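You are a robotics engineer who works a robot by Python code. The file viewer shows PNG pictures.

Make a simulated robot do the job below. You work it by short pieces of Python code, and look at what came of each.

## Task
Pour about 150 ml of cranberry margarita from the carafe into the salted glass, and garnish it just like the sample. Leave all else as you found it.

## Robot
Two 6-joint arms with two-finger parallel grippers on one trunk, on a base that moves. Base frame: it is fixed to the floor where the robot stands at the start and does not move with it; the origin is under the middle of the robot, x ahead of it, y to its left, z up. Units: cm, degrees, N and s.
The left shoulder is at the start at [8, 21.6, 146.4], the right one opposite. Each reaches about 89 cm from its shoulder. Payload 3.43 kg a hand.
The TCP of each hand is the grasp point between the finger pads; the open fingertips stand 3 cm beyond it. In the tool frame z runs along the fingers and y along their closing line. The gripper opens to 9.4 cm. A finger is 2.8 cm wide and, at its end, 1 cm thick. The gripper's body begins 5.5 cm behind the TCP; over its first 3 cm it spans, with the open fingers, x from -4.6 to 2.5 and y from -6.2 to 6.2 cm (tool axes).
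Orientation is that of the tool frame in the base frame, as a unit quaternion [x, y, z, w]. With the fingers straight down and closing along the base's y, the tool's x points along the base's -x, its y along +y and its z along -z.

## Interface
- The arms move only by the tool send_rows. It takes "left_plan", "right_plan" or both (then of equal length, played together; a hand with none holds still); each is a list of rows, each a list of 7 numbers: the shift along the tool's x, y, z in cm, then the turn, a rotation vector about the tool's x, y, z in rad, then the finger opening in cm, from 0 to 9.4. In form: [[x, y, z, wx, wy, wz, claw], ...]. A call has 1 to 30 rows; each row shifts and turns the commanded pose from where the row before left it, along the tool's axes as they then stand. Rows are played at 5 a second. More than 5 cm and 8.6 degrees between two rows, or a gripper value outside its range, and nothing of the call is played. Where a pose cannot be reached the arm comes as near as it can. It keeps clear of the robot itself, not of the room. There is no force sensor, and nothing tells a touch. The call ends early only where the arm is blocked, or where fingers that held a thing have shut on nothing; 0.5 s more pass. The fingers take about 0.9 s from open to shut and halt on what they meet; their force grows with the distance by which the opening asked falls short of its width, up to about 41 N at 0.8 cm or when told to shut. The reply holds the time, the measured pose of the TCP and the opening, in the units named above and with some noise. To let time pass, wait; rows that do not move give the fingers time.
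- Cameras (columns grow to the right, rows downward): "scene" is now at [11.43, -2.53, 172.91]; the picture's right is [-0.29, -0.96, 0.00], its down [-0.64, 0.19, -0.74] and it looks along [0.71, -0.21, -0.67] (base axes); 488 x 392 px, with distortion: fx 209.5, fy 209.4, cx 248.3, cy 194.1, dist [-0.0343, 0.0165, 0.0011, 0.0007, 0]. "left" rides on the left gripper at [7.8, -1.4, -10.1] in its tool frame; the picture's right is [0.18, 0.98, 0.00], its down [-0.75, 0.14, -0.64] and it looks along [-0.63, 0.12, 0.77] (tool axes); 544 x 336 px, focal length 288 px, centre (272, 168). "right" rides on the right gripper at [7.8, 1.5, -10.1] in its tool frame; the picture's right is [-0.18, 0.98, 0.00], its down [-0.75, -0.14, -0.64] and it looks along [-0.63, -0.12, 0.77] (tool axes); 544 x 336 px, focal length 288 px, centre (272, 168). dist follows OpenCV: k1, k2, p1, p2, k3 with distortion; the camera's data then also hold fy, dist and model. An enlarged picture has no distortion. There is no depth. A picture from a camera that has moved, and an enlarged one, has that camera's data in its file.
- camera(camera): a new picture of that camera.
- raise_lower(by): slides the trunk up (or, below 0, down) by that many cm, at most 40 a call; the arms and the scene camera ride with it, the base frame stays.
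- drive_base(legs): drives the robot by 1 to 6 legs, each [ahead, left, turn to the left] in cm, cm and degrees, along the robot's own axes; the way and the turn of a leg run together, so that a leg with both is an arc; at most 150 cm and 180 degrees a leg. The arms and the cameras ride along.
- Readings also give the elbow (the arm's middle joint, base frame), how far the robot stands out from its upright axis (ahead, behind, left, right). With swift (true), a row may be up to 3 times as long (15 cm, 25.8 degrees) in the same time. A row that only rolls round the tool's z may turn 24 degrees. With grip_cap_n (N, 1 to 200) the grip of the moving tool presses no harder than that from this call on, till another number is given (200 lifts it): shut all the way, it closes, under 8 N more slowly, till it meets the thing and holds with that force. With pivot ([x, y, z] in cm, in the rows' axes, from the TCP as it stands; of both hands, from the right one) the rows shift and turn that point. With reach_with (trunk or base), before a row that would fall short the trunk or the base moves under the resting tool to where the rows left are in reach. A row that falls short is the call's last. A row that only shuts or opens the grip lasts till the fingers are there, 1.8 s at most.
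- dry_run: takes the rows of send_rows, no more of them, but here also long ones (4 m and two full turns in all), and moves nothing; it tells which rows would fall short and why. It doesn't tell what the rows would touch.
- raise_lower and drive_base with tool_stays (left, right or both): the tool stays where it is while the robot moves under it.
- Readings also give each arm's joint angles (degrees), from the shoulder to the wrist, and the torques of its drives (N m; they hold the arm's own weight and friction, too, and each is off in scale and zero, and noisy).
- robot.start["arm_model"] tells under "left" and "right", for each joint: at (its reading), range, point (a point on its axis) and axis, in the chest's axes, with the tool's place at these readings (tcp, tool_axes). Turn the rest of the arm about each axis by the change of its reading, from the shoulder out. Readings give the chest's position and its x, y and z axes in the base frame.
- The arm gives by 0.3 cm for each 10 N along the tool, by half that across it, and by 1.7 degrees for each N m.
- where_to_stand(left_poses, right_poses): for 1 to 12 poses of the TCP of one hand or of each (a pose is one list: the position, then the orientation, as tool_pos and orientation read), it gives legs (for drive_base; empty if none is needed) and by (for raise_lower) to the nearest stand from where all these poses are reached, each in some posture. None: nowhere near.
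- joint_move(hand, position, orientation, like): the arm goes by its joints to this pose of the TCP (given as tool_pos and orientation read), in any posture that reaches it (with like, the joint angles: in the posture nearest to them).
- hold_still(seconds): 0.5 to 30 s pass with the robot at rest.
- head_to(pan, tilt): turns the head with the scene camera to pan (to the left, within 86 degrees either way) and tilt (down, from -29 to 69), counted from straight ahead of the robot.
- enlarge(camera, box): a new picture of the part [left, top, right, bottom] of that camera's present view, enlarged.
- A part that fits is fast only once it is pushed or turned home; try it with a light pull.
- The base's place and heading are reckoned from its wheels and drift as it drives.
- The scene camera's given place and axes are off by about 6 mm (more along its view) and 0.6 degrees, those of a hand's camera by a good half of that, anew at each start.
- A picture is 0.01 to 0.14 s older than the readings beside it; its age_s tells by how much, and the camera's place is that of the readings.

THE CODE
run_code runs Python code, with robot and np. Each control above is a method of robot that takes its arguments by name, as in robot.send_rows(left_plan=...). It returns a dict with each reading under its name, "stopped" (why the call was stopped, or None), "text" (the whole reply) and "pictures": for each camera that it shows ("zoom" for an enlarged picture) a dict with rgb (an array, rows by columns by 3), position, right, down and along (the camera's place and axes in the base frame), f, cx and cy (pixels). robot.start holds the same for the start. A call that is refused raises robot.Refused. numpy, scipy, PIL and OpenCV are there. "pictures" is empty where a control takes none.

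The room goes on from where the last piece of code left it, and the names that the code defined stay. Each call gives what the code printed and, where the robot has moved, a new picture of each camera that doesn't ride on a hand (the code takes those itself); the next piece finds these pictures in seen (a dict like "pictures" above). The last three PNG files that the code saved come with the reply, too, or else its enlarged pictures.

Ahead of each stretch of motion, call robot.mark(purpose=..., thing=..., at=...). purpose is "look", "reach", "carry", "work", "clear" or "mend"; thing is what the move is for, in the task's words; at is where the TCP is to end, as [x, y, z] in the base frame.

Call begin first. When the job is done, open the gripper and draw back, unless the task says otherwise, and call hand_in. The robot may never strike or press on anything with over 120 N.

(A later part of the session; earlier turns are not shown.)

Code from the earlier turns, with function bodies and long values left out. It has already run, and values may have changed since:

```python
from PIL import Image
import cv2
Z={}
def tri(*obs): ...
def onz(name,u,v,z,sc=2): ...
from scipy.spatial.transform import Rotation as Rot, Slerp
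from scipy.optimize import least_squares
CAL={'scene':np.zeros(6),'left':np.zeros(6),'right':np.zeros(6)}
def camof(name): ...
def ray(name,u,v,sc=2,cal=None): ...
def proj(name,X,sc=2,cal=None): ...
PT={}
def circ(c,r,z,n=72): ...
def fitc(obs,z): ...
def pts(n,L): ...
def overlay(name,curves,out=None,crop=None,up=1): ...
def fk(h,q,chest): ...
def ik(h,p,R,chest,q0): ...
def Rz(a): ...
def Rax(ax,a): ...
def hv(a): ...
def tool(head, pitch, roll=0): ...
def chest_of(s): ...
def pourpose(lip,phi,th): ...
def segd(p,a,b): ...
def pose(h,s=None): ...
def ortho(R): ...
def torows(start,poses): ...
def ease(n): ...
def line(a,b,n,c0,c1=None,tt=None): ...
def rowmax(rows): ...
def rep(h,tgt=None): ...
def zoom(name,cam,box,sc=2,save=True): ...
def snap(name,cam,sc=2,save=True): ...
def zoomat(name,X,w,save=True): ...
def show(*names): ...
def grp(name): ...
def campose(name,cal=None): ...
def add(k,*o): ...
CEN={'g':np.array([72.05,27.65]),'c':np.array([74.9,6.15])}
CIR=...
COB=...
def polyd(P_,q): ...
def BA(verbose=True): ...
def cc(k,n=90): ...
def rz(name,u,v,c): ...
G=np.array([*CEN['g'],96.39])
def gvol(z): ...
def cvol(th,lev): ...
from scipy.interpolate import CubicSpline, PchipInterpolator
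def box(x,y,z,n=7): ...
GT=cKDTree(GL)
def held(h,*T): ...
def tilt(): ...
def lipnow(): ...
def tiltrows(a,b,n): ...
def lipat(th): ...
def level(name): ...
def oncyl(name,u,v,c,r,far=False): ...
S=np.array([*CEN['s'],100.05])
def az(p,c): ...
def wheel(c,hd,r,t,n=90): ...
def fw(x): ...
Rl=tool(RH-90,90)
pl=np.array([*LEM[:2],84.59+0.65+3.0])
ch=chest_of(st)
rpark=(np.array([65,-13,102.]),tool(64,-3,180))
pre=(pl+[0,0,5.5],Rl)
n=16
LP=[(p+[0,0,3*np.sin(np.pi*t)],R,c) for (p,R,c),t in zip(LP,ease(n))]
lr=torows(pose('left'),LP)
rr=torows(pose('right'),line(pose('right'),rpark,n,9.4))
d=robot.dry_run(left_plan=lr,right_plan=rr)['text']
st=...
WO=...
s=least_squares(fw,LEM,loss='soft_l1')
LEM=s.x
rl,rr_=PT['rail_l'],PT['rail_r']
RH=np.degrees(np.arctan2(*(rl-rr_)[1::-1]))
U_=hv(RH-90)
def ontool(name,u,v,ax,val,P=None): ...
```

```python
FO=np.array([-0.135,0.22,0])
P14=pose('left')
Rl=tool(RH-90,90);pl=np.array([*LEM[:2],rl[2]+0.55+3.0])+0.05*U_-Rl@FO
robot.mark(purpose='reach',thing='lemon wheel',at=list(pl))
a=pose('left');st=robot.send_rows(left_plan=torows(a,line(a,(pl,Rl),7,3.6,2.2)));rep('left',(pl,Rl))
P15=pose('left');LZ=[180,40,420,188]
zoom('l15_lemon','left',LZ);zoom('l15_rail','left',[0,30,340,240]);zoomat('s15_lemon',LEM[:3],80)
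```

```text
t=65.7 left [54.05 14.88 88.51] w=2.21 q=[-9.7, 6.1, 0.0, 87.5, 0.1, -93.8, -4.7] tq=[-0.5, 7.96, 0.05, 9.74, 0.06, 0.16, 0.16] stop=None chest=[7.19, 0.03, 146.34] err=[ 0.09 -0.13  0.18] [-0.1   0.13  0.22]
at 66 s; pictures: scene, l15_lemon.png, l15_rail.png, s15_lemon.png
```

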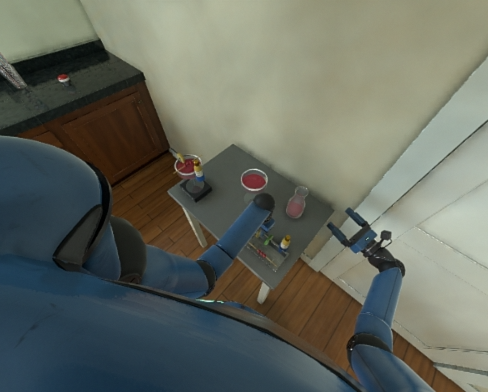

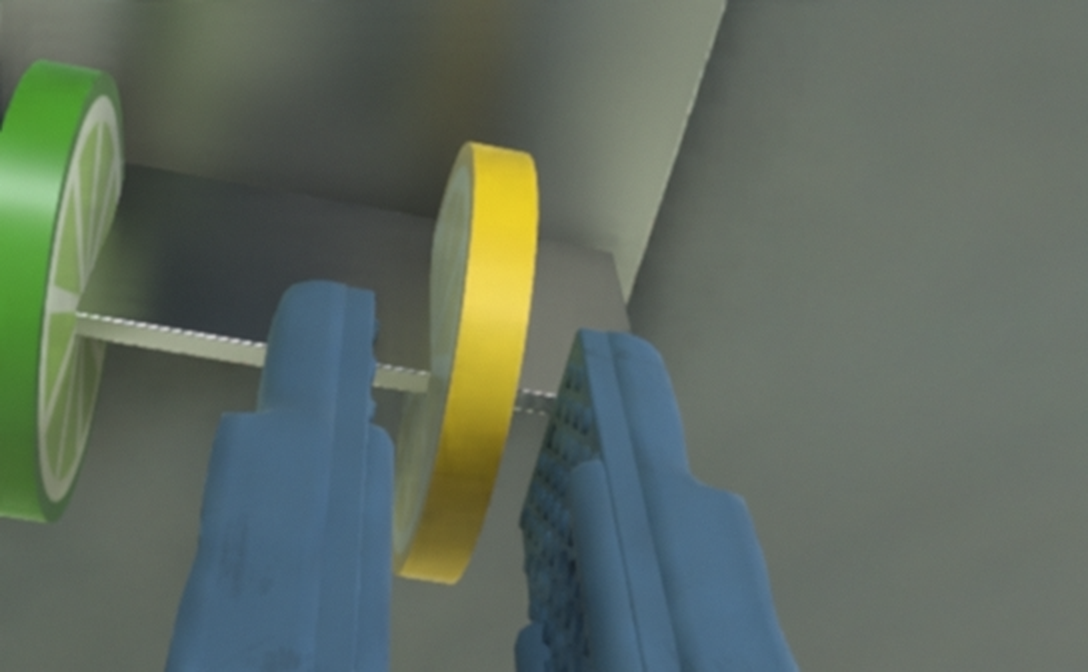

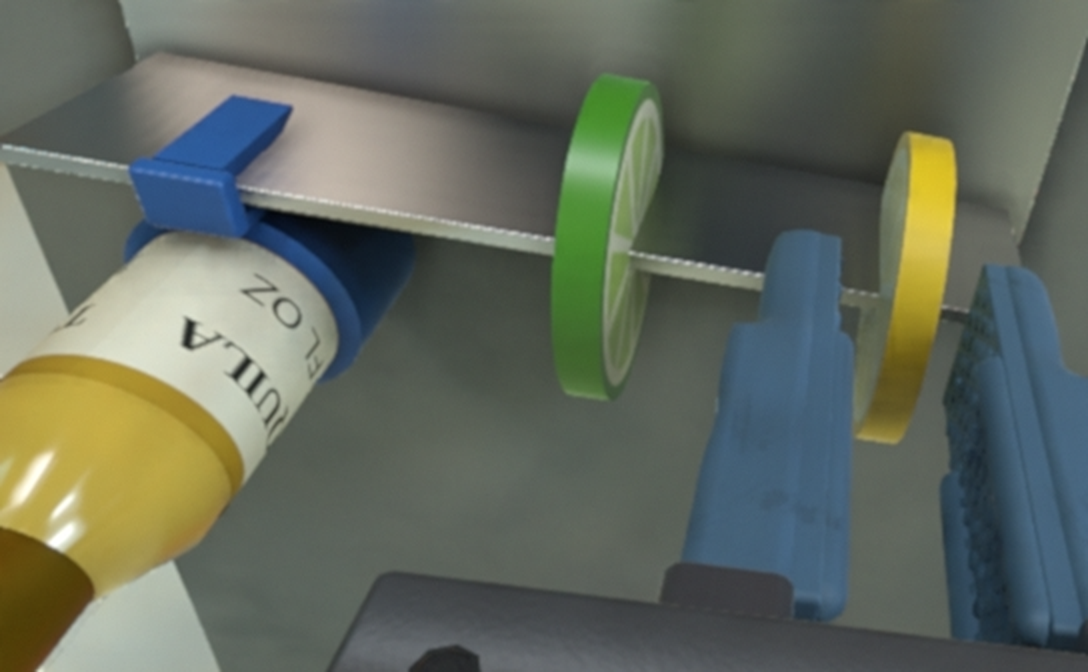

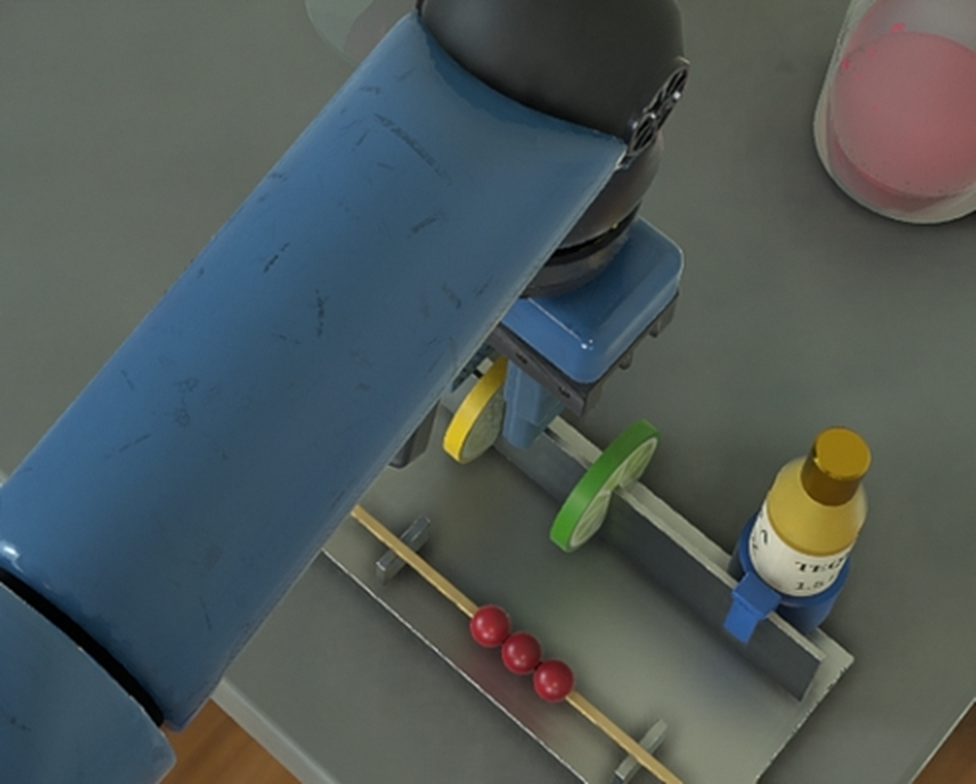

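```python
st=robot.send_rows(left_plan=[[0,0,0,0,0,0,0]],grip_cap_n=7);rep('left',P15)
P16=pose('left');zoom('l16_lemon','left',LZ);zoomat('s16_lemon',LEM[:3],80)
```

```text
t=67.7 left [54.06 14.83 88.47] w=0.62 q=[-9.7, 6.2, 0.0, 87.3, 0.1, -93.8, -4.7] tq=[-0.01, 7.89, 0.09, 10.04, 0.04, 0.1, 0.11] stop=None chest=[7.18, 0.03, 146.34] err=[ 0.01 -0.05 -0.04] [ 0.01  0.11 -0.  ]
at 68 s; pictures: scene, l16_lemon.png, s16_lemon.png
```

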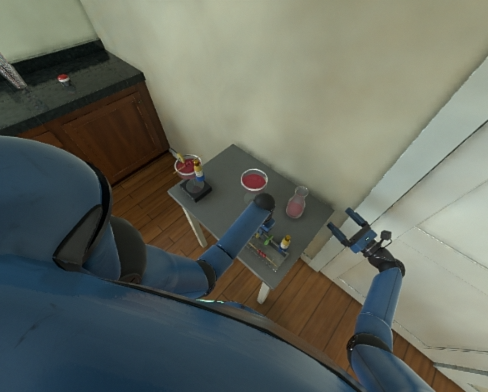

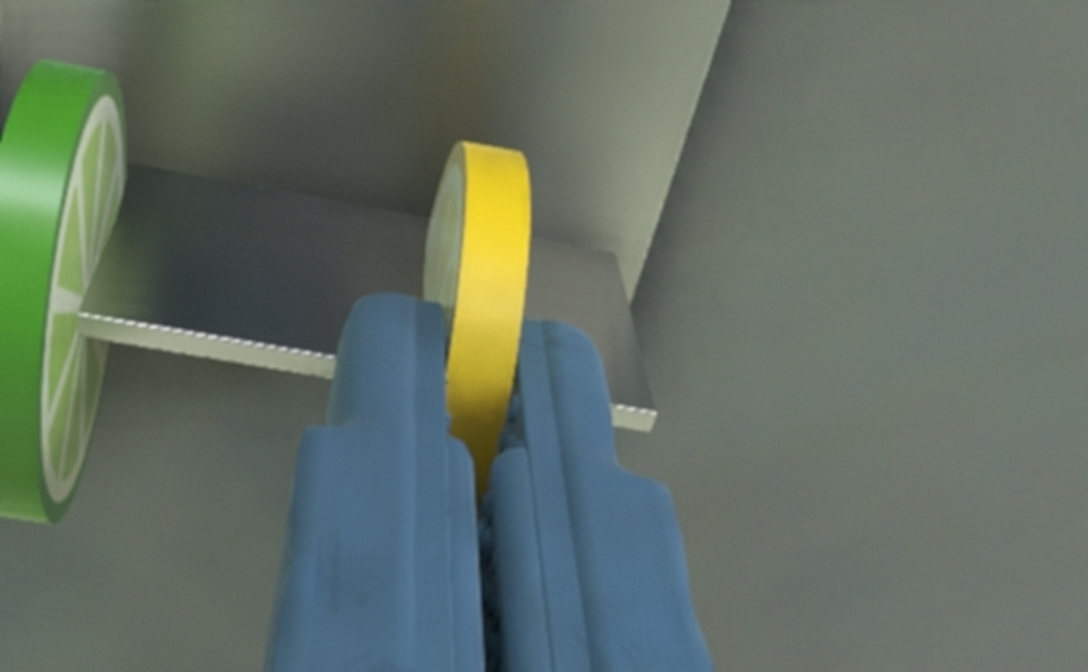

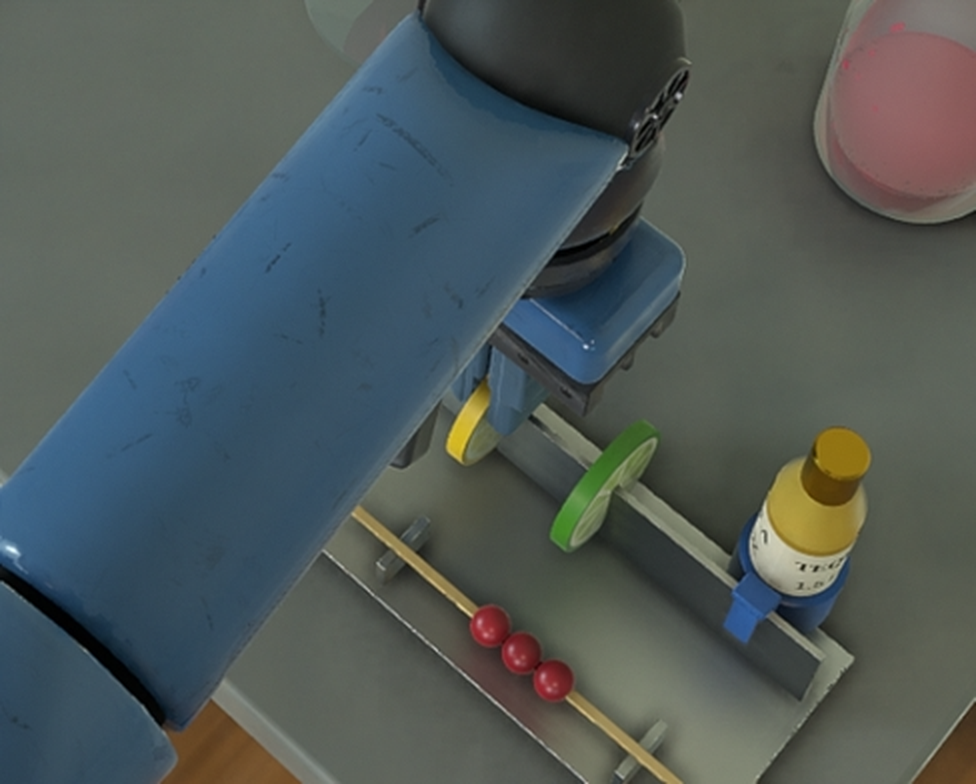

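```python
def totool(X,P): return (np.array(X)-P[0])@P[1]
print('rail in tool',[totool(onz('l16_lemon',u,v,rl[2]),P16) for u,v in [(654,420),(335,366),(90,324)]],totool(rl,P16),totool(rr_,P16))
print('tri rail_l',tri(('l16_lemon',654,420),('l14_lemon',745,393)))
G=np.array([*CEN['g'],96.45]);AZ=73.7
robot.mark(purpose='carry',thing='lemon wheel',at=list(G+hv(AZ)*5.82+[0,0,3.7]))
a=pose('left');b=(a[0]+[0,0,4.5],a[1]);st=robot.send_rows(left_plan=torows(a,line(a,b,7,0)));rep('left',b)
P17=pose('left');zoom('l17_lemon','left',LZ);zoomat('s17_lemon',LEM[:3]+[0,0,3],80)
```

```text
rail in tool [array([-0.1 ,  2.8 ,  3.68]), array([-0.1 , -1.23,  3.69]), array([-0.09, -4.18,  3.7 ])] [-0.07  2.9   3.68] [ -0.   -14.13   3.72]
tri rail_l (array([54.94, 17.59, 84.59]), array([0.05, 0.05]))
t=70.2 left [53.92 15.01 92.84] w=0.62 q=[-9.7, 6.0, 0.0, 95.5, 0.1, -101.7, -4.6] tq=[0.23, 7.78, 0.04, 10.51, 0.06, 0.12, 0.11] stop=None chest=[7.19, 0.03, 146.34] err=[-0.14  0.18 -0.13] [0. 0. 0.]
at 70 s; pictures: scene, l17_lemon.png, s17_lemon.png
```

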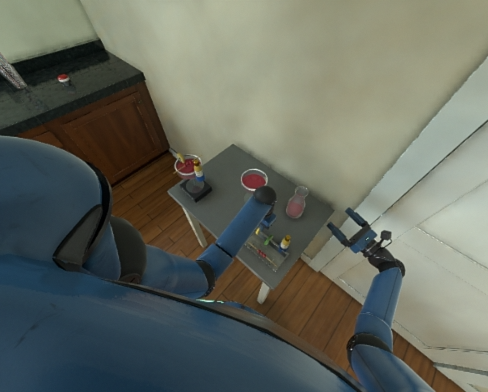

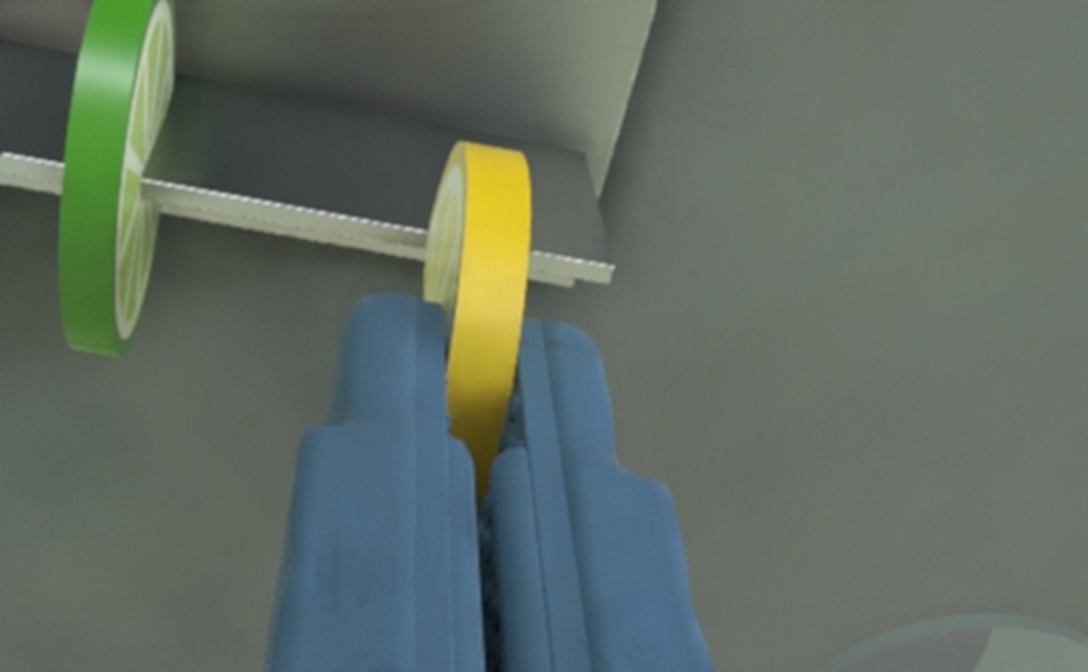

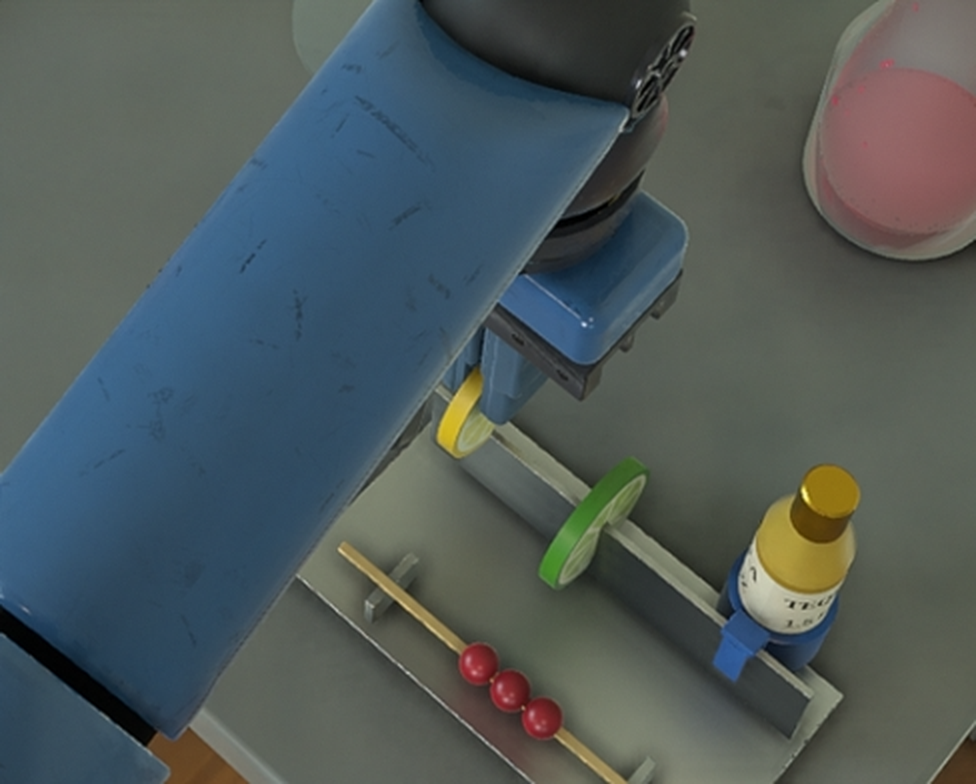

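```python
RIMR=5.83
Rp=tool(AZ-180,90);SL_T=np.array([-0.1,0.22,3.75])
pset=G+hv(AZ)*RIMR-Rp@SL_T;pre=(pset+[0,0,4.2],Rp)
def spline(a,b,via,ts,n,c0,c1=None,rot=(0,1)):
    c1=c0 if c1 is None else c1
    k=CubicSpline([0,*ts,1],[a[0],*via,b[0]],bc_type='natural');S_=Slerp([0,1],Rot.from_matrix([a[1],b[1]]))
    return [(k(t),S_(np.clip((t-rot[0])/(rot[1]-rot[0]),0,1)).as_matrix(),c0+(c1-c0)*t) for t in ease(n)]
def check(h,PP,objT=None,tree=None):
    qq=np.array(st[h+'_joint angles']);ch=chest_of(st);J=[];E=[];D=[]
    for p,R,_ in PP:
        qq,e=ik(h,p,R,ch,qq);J.append(qq[5]);E.append(e)
        if objT is not None: D.append((tree or GT).query(objT@R.T+p)[0].min())
    print('J6',np.round(J),'err',round(max(E),2),'clear',np.round(D,1));return max(E)<.05 and (not D or min(D)>0.8)
WH_T=totool(np.concatenate(wheel(LEM[:3],*LEM[3:])),P16)
a=pose('left');PP=spline(a,pre,[[58.5,22,100],[65.5,29.5,104.8]],[.36,.73],18,0)
ok=check('left',PP,WH_T);lr=torows(a,PP);d=robot.dry_run(left_plan=lr)['text'];print(rowmax(lr),d)
if ok and 'every row' in d:
    st=robot.send_rows(left_plan=lr);rep('left',pre);P18=pose('left')
    snap('L18','left');zoomat('s18',pset-[0,0,2],80);zoomat('r18',pset-[0,0,3],130)
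```

```text
J6 [-102. -104. -105. -107. -108. -110. -112. -113. -114. -115. -115. -114.
 -112. -110. -108. -105. -103. -102.] err 0.0 clear [13.1 12.3 11.4 10.4  9.3  8.   6.6  5.1  3.7  2.3  1.6  1.7  2.   2.1
  2.   1.8  1.5  1.4]
(np.float64(2.34), np.float64(6.75)) every row is in reach
t=74.2 left [ 72.92  32.89 104.59] w=0.62 q=[10.9, 41.9, 0.0, 60.5, -0.2, -102.2, -117.4] tq=[-0.11, 14.85, 0.02, 10.58, -0.04, 0.11, 0.18] stop=None chest=[7.22, 0.05, 146.34] err=[ 0.05 -0.08  0.19] [ 0.07 -0.09  0.04]
at 74 s; pictures: scene, L18.png, s18.png, r18.png
```

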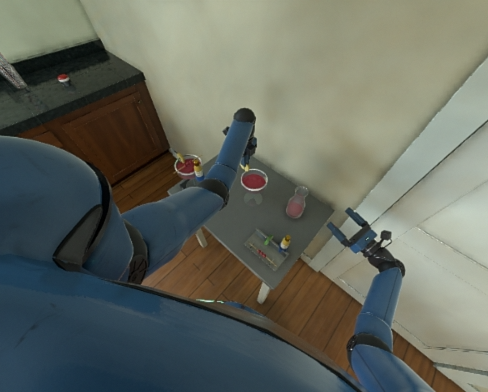

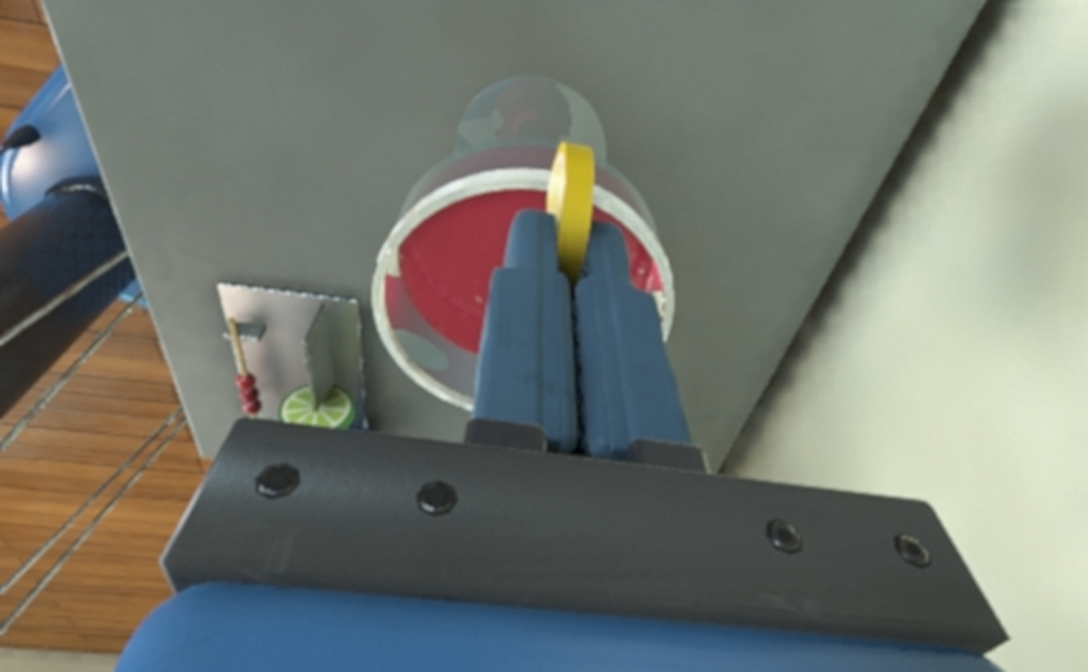

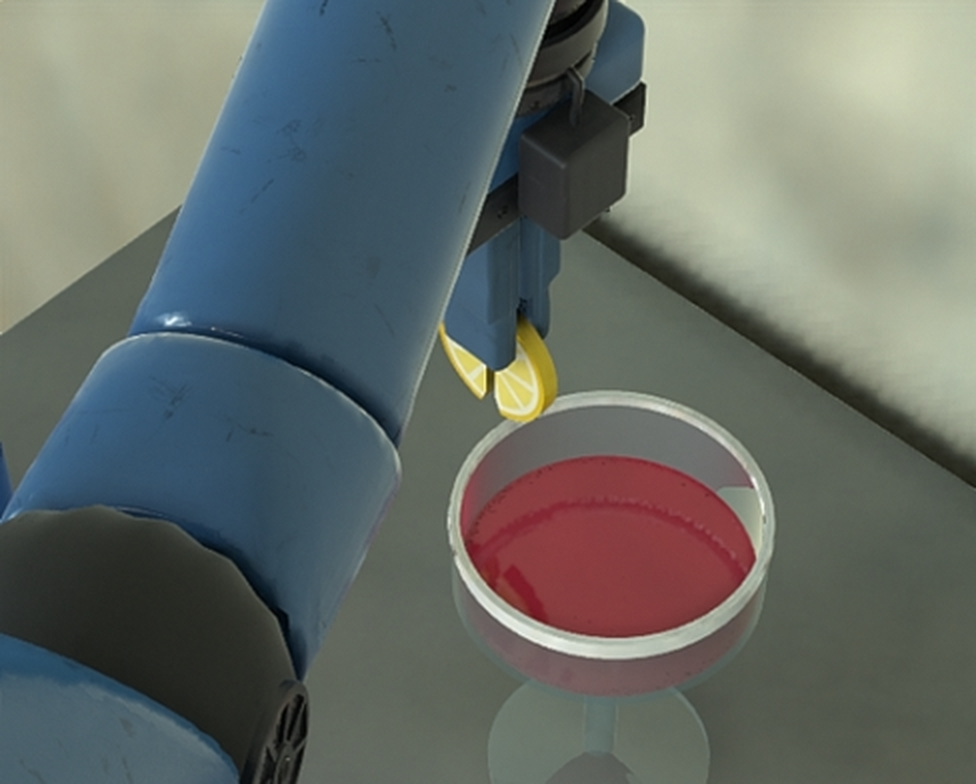

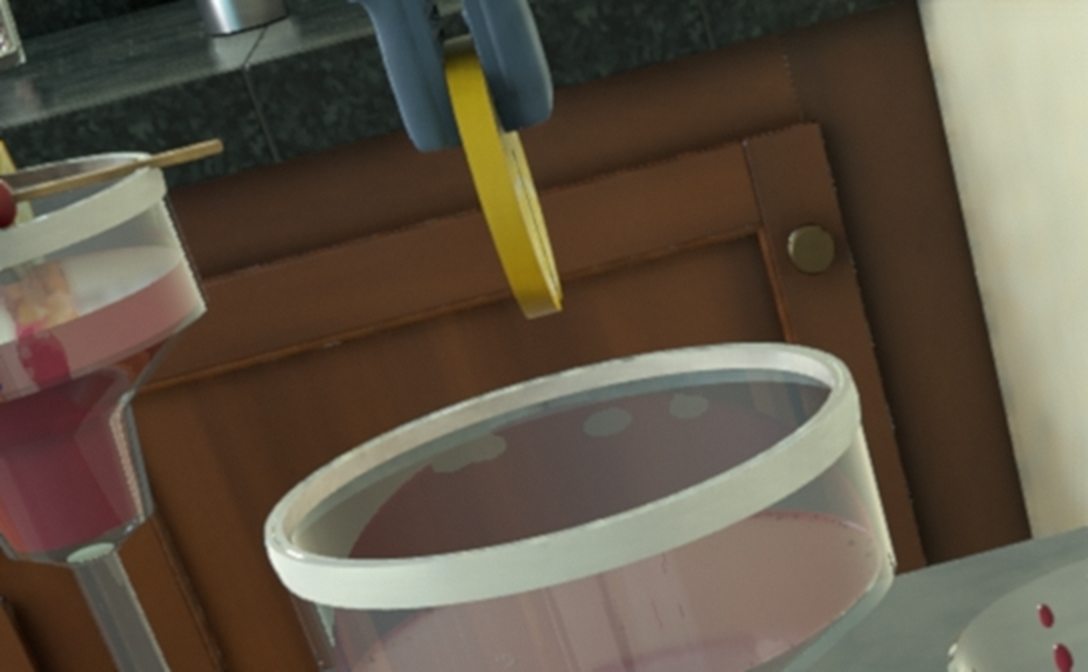

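```python
def crop(name,box,up,out,grid=True):
    im=cv2.resize(Z[name]['rgb'],None,fx=2*up,fy=2*up,interpolation=cv2.INTER_CUBIC)[box[1]*up:box[3]*up,box[0]*up:box[2]*up].copy();Image.fromarray(im).save(out)
zoom('l18_rim','left',[140,65,380,213],save=False);overlay('l18_rim',[cc(k) for k in ['g_rim_o','g_rim_i','g_salt_b']])
zoomat('s18_slit',pset-[0,0,2],30)
zoom('l18_lime','left',[95,135,225,215])
```

```text
at 74 s; pictures: ov_l18_rim.png, s18_slit.png, l18_lime.png
```

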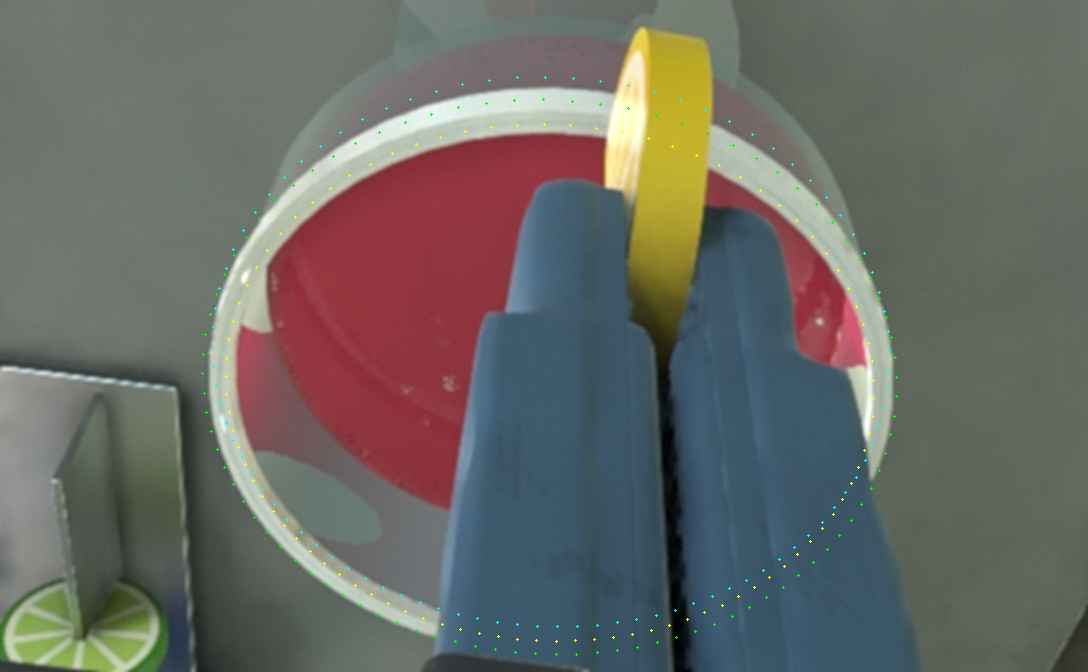

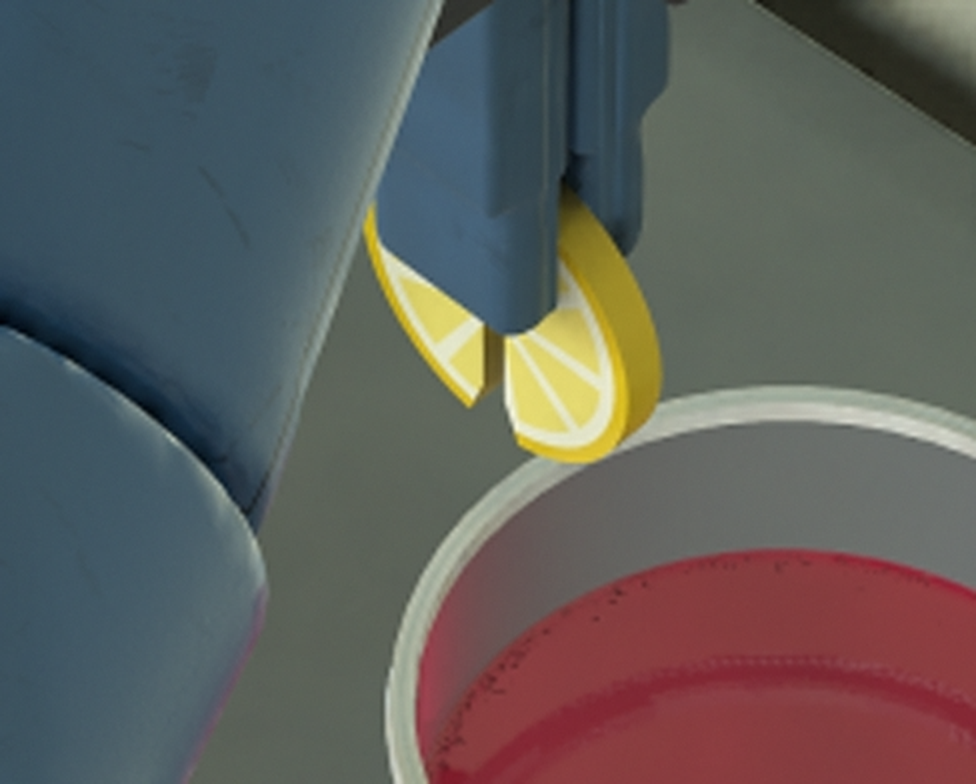

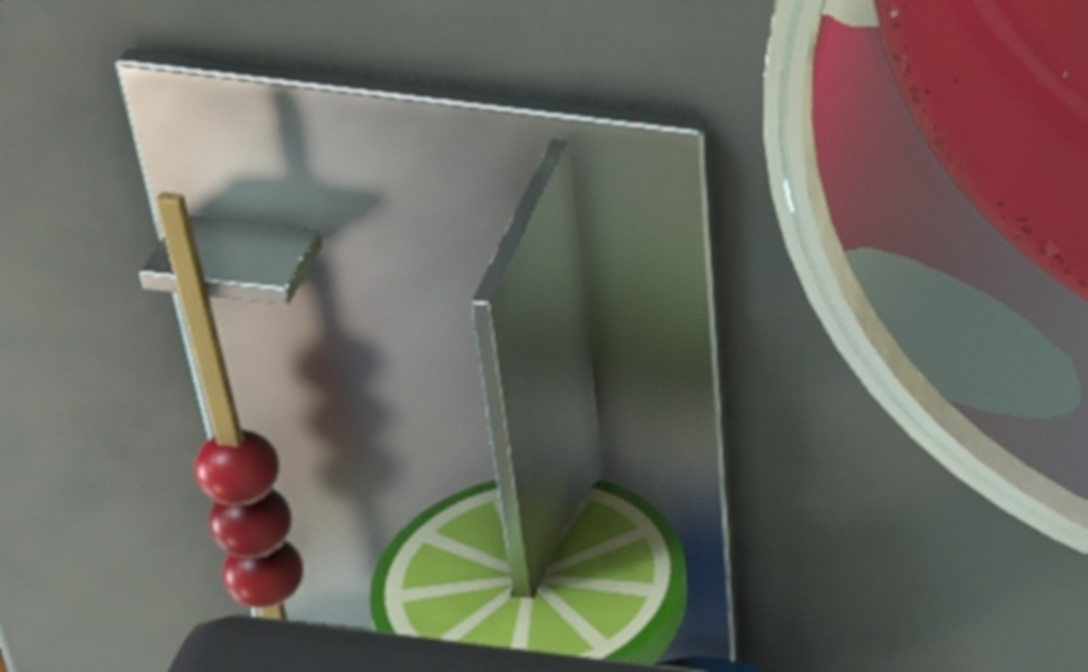

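```python
add('tray_nl',('l18_lime',117,63));add('tray_fl',('l18_lime',703,132));add('rail_l',('l18_lime',481,302),('l16_lemon',654,420),('l17_lemon',612,274));add('sk_l',('l18_lime',171,197))
COB['g_rim_o']+=pts('l18_rim',[(208,375),(893,390),(545,111),(350,597)])+pts('s18',[(448,520),(610,390),(775,520)])+pts('r18',[(265,535),(750,342)])
COB['g_rim_i']+=pts('l18_rim',[(550,133)])+pts('s18',[(610,636)])+pts('r18',[(375,558)]);COB['g_salt_b']+=pts('l18_rim',[(548,87)])+pts('s18',[(610,658)])+pts('r18',[(372,609)])
BA(False)
for k in ['rail_l','rail_r','cap','sk_l','sk_r','blk_b']: print(k,PT[k])
print(CEN['g'],CIR['g_rim_o'],CIR['g_rim_i'],{k:v for k,v in CAL.items() if k[0]=='l'})
G=np.array([*CEN['g'],CIR['g_rim_o'][1]]);rl,rr_=PT['rail_l'],PT['rail_r']
print('tips',[ontool(*a,2,3.0,P14) for a in [('l14_lemon',418,446),('l14_lemon',809,517),('L14',614,311)]])
print('rail in tool',[totool(onz('l16_lemon',u,v,rl[2]),P16) for u,v in [(654,420),(335,366)]])
print('rim centre in tool',totool(G,P18))
w0=ontool('r18',527,318,0,0,P18);w1=ontool('r18',561,310,0,0,P18);print('wheel bottom by right cam',w0,w1)
print('slit by scene cam',[ontool('s18_slit',u,v,1,w0[1],P18) for u,v in [(471,407),(484,385),(484,325),(505,340),(505,401),(518,444)]])
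```

```text
cost 64.50120960358467
scene [ 0.56  0.23  0.37 -0.55  0.98  0.09] [0.11 0.1  0.09 0.06 0.07 0.06]
left [-0.22 -0.47 -0.56 -0.33 -0.21 -0.19] [0.06 0.05 0.07 0.09 0.09 0.07]
right [ 0.11 -0.08  0.02  0.03  0.06  0.63] [0.07 0.05 0.07 0.06 0.08 0.07]
odo [-0.17 -0.03 -0.01] [0.04 0.06 0.05]
[('l4_glass', 'g_knee', np.float64(2.9)), ('R4', 'tray_fl', np.float64(2.6)), ('s1_tray', 'rail_br', np.float64(4.3)), ('r14_glass', 'g_rim_i', np.float64(4.2)), ('s_sample', 'blk_t', np.float64(3.1)), ('s4_glass', 'g_knee', np.float64(6.4)), ('r0_bottle', 'rail_br', np.float64(2.5))]
rail_l [54.74 17.52 84.91]
rail_r [50.46  1.07 84.92]
cap [54.09  3.21 92.61]
sk_l [48.63 18.24 82.27]
sk_r [44.75  2.78 82.26]
blk_b [55.49 51.72 80.03]
[71.36 27.13] [ 6.04 96.49] [ 5.67 96.48] {'left': array([-0.22, -0.47, -0.56, -0.33, -0.21, -0.19]), 'l0': array([-0.  , -0.02, -0.  ,  0.01, -0.  ,  0.  ]), 'l2': array([-0.  ,  0.02,  0.01, -0.01,  0.  , -0.  ]), 'l3': array([ 0., -0., -0.,  0.,  0., -0.]), 'l4': array([ 0.  ,  0.02,  0.  , -0.01, -0.  ,  0.  ]), 'l14': array([-0.03, -0.01,  0.01,  0.  , -0.01, -0.01]), 'l16': array([ 0.04,  0.  , -0.  , -0.  ,  0.01,  0.  ]), 'l17': array([-0.  ,  0.01,  0.  , -0.  , -0.  ,  0.  ]), 'l18': array([-0.  , -0.  , -0.01, -0.  ,  0.  ,  0.  ])}
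tips [array([ 1.27, -1.76,  3.  ]), array([1.23, 2.05, 3.  ]), array([-1.53,  2.06,  3.  ])]
rail in tool [array([-0.01,  2.77,  3.55]), array([-0.  , -1.26,  3.56])]
rim centre in tool [-5.98  0.1   8.09]
wheel bottom by right cam [ 0.   -0.26  6.86] [0.   0.5  6.87]
slit by scene cam [array([ 0.44, -0.26,  6.53]), array([ 0.16, -0.26,  5.82]), array([ 0.15, -0.26,  4.5 ]), array([-0.27, -0.26,  4.49]), array([-0.27, -0.26,  5.83]), array([-0.54, -0.26,  6.58])]
at 74 s; pictures: none, as the robot has not moved
```

```python
robot.mark(purpose='carry',thing='lemon wheel',at=list(P18[0]-[0,0,4.3]))
st=robot.send_rows(left_plan=[[-.06,0,.35,0,0,0,0],[-.05,0,.5,0,0,0,0],[0,0,.5,0,0,0,0],[0,0,.4,0,0,0,0],[0,0,.35,0,0,0,0],[0,0,.3,0,0,0,0]]);rep('left');P19=pose('left');print(totool(G,P19))
zoom('l19_rim','left',[140,65,380,213],save=False);overlay('l19_rim',[cc(k) for k in ['g_rim_o','g_rim_i','g_salt_b']])
zoomat('s19_slit',pset-[0,0,3],30);zoomat('r19',pset-[0,0,3],130,save=False);overlay('r19',[cc(k) for k in ['g_rim_o']])
```

```text
t=75.7 left [ 72.81  32.9  102.2 ] w=0.62 q=[11.1, 41.2, 0.0, 57.4, 0.1, -98.5, -117.4] tq=[1.18, 14.83, 0.12, 10.39, -0.64, 0.24, 0.13] stop=None chest=[7.18, -0.0, 146.34]
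[-5.95  0.2   5.71]
at 76 s; pictures: scene, ov_l19_rim.png, s19_slit.png, ov_r19.png
```

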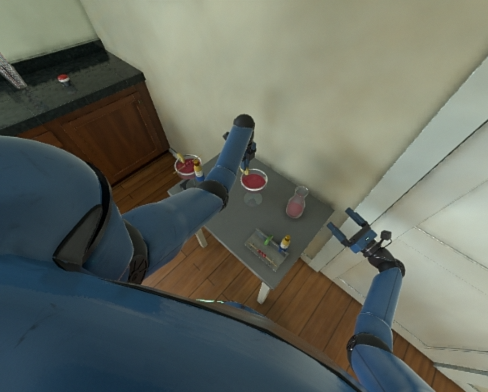

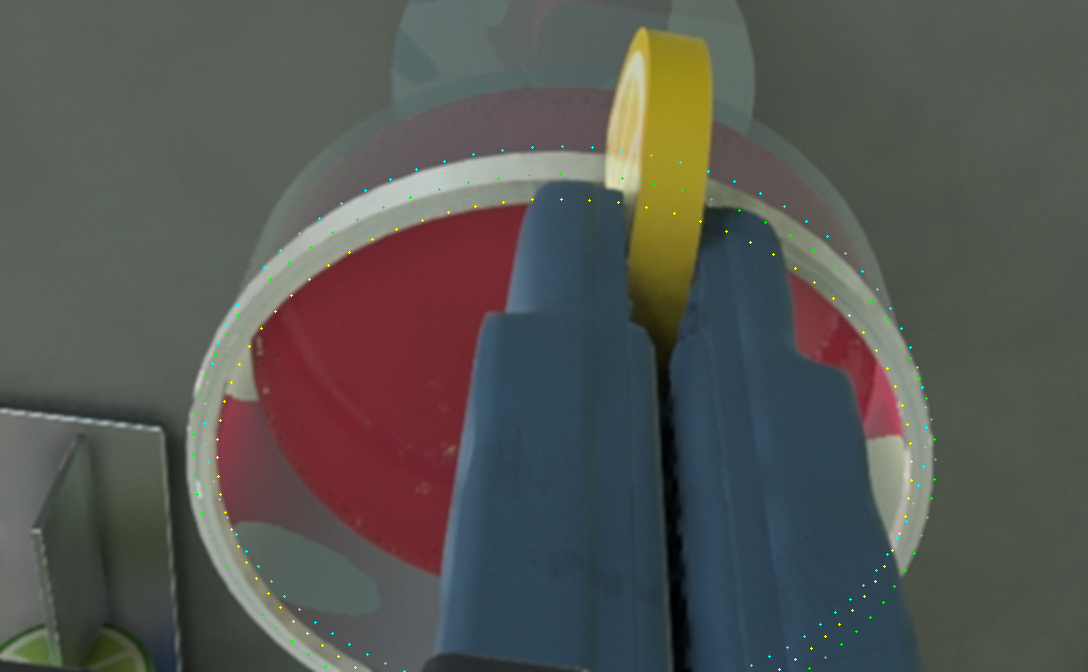

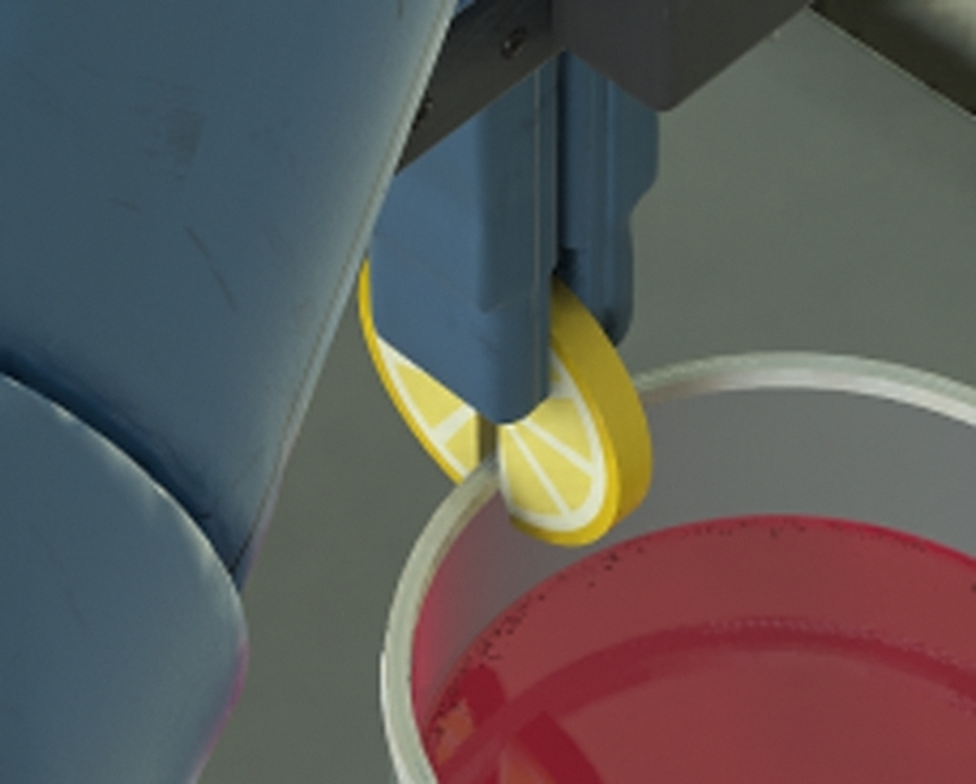

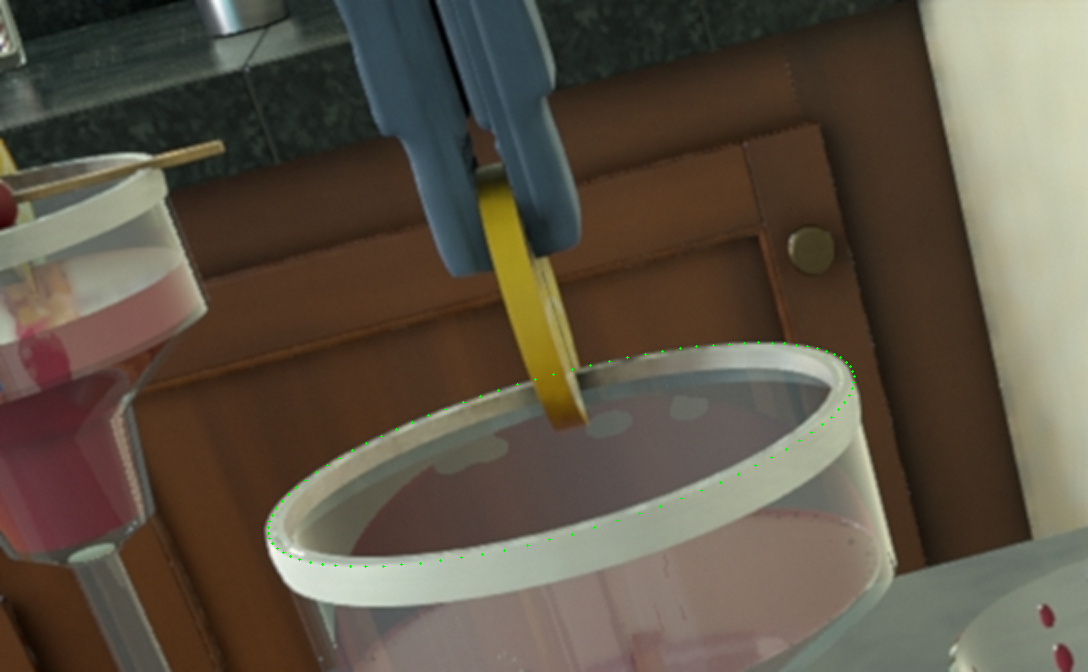

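```python
st=robot.send_rows(left_plan=[[-.1,0,.1,0,0,0,0],[-.05,0,.25,0,0,0,0],[0,0,.35,0,0,0,0],[0,0,.35,0,0,0,0],[0,0,.25,0,0,0,0]]);rep('left');P20=pose('left');print(totool(G,P20))
zoom('l20_rim','left',[140,65,380,213],save=False);overlay('l20_rim',[cc(k) for k in ['g_rim_o','g_rim_i','g_salt_b','g_foot']])
zoomat('s20_slit',pset-[0,0,3],30);zoomat('r20',pset-[0,0,3],130,save=False);overlay('r20',[cc(k) for k in ['g_rim_o']])
```

```text
t=77.2 left [ 72.83  32.78 100.86] w=0.62 q=[10.9, 41.2, 0.0, 55.1, 0.0, -96.1, -117.3] tq=[1.3, 15.05, 0.04, 10.27, -0.39, 0.16, 0.13] stop=None chest=[7.16, -0.08, 146.32]
[-5.84  0.16  4.37]
at 77 s; pictures: scene, ov_l20_rim.png, s20_slit.png, ov_r20.png
```

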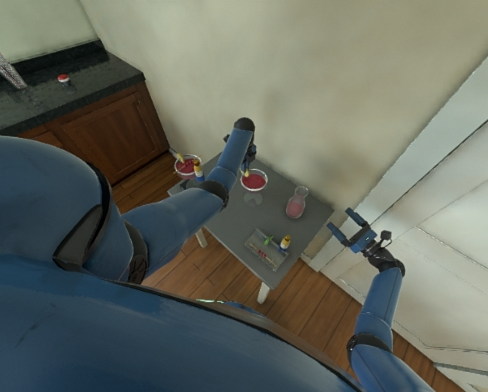

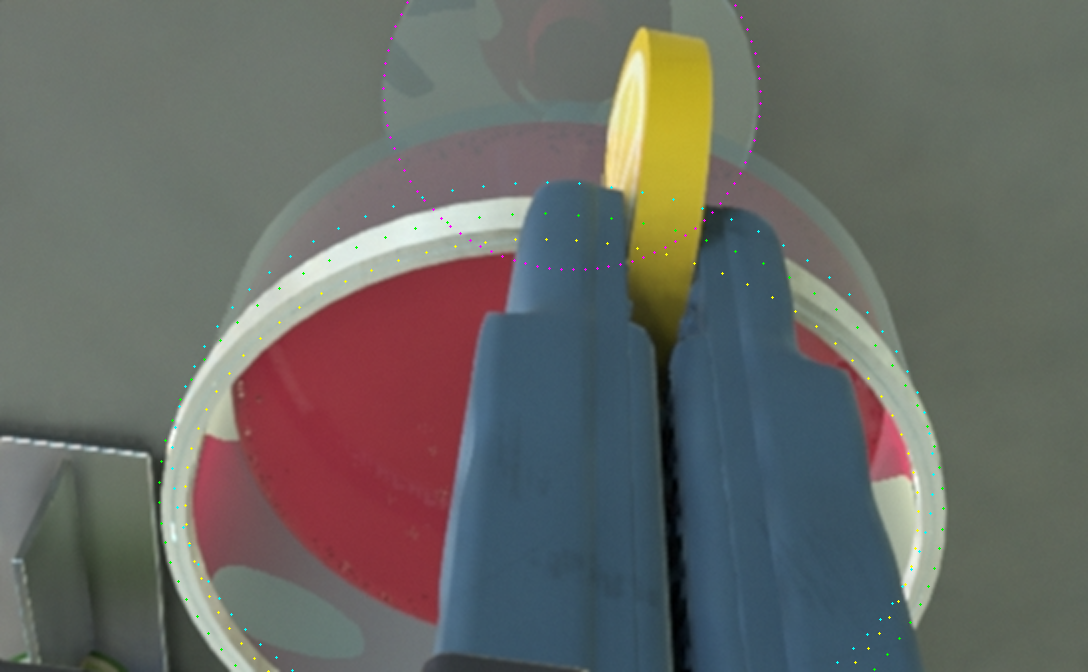

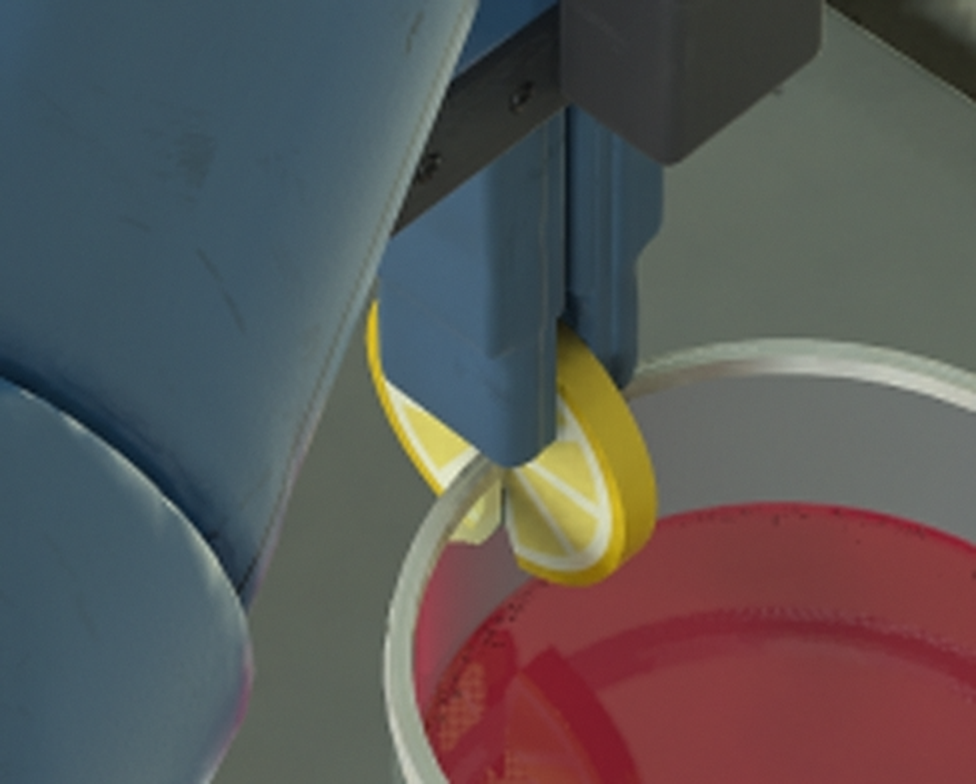

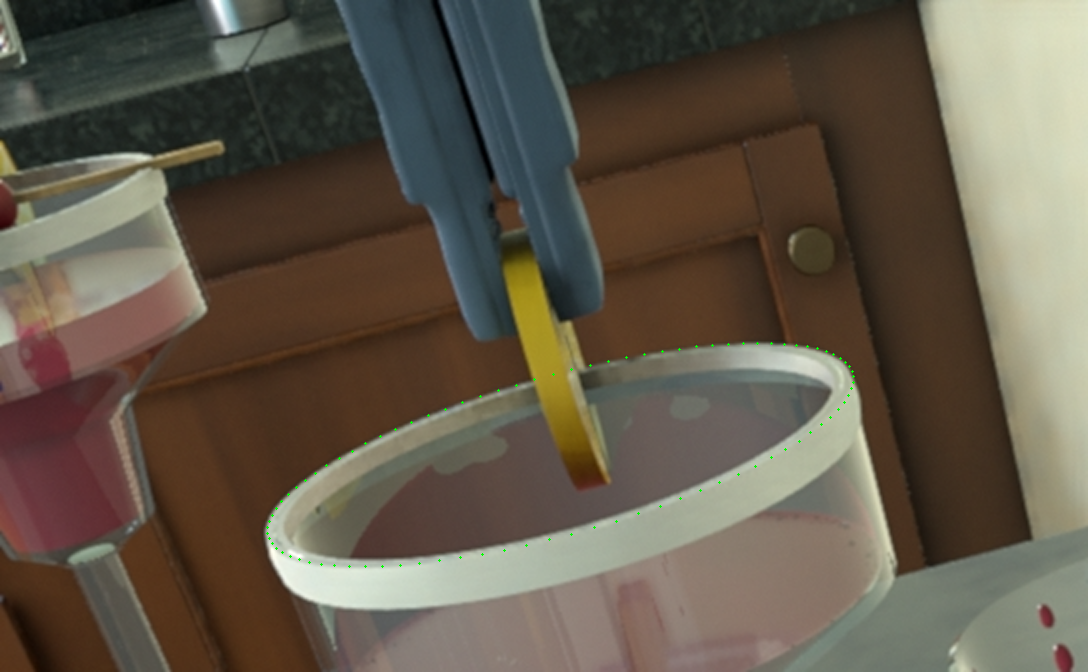

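```python
st=robot.send_rows(left_plan=[[0,0,.22,0,0,0,0],[0,0,.18,0,0,0,0],[0,0,.13,0,0,0,0]]);rep('left');print(totool(G,pose('left')))
zoomat('r21',pset-[0,0,3],130,save=False);overlay('r21',[cc(k) for k in ['g_rim_o']])
robot.mark(purpose='clear',thing='lemon wheel',at=list(pose('left')[0]+[0,0,4]))
st=robot.send_rows(left_plan=[[0,0,0,0,0,0,2.6]]);rep('left')
zoomat('r22',pset-[0,0,3],130,save=False);overlay('r22',[cc(k) for k in ['g_rim_o']]);zoom('l22_rim','left',[140,65,380,213])
```

```text
t=78.1 left [ 72.85  32.69 100.21] w=0.62 q=[10.8, 41.3, 0.0, 54.1, 0.0, -95.2, -117.2] tq=[-0.13, 15.48, -0.02, 10.46, -0.11, 0.18, 0.15] stop=None chest=[7.17, -0.04, 146.32]
[-5.76  0.12  3.71]
t=78.9 left [ 72.86  32.68 100.31] w=2.62 q=[10.8, 41.4, 0.0, 54.0, -0.1, -95.2, -117.2] tq=[-0.08, 14.95, -0.04, 10.35, 0.0, 0.1, 0.13] stop=None chest=[7.18, -0.03, 146.32]
at 79 s; pictures: scene, ov_r21.png, ov_r22.png, l22_rim.png
```

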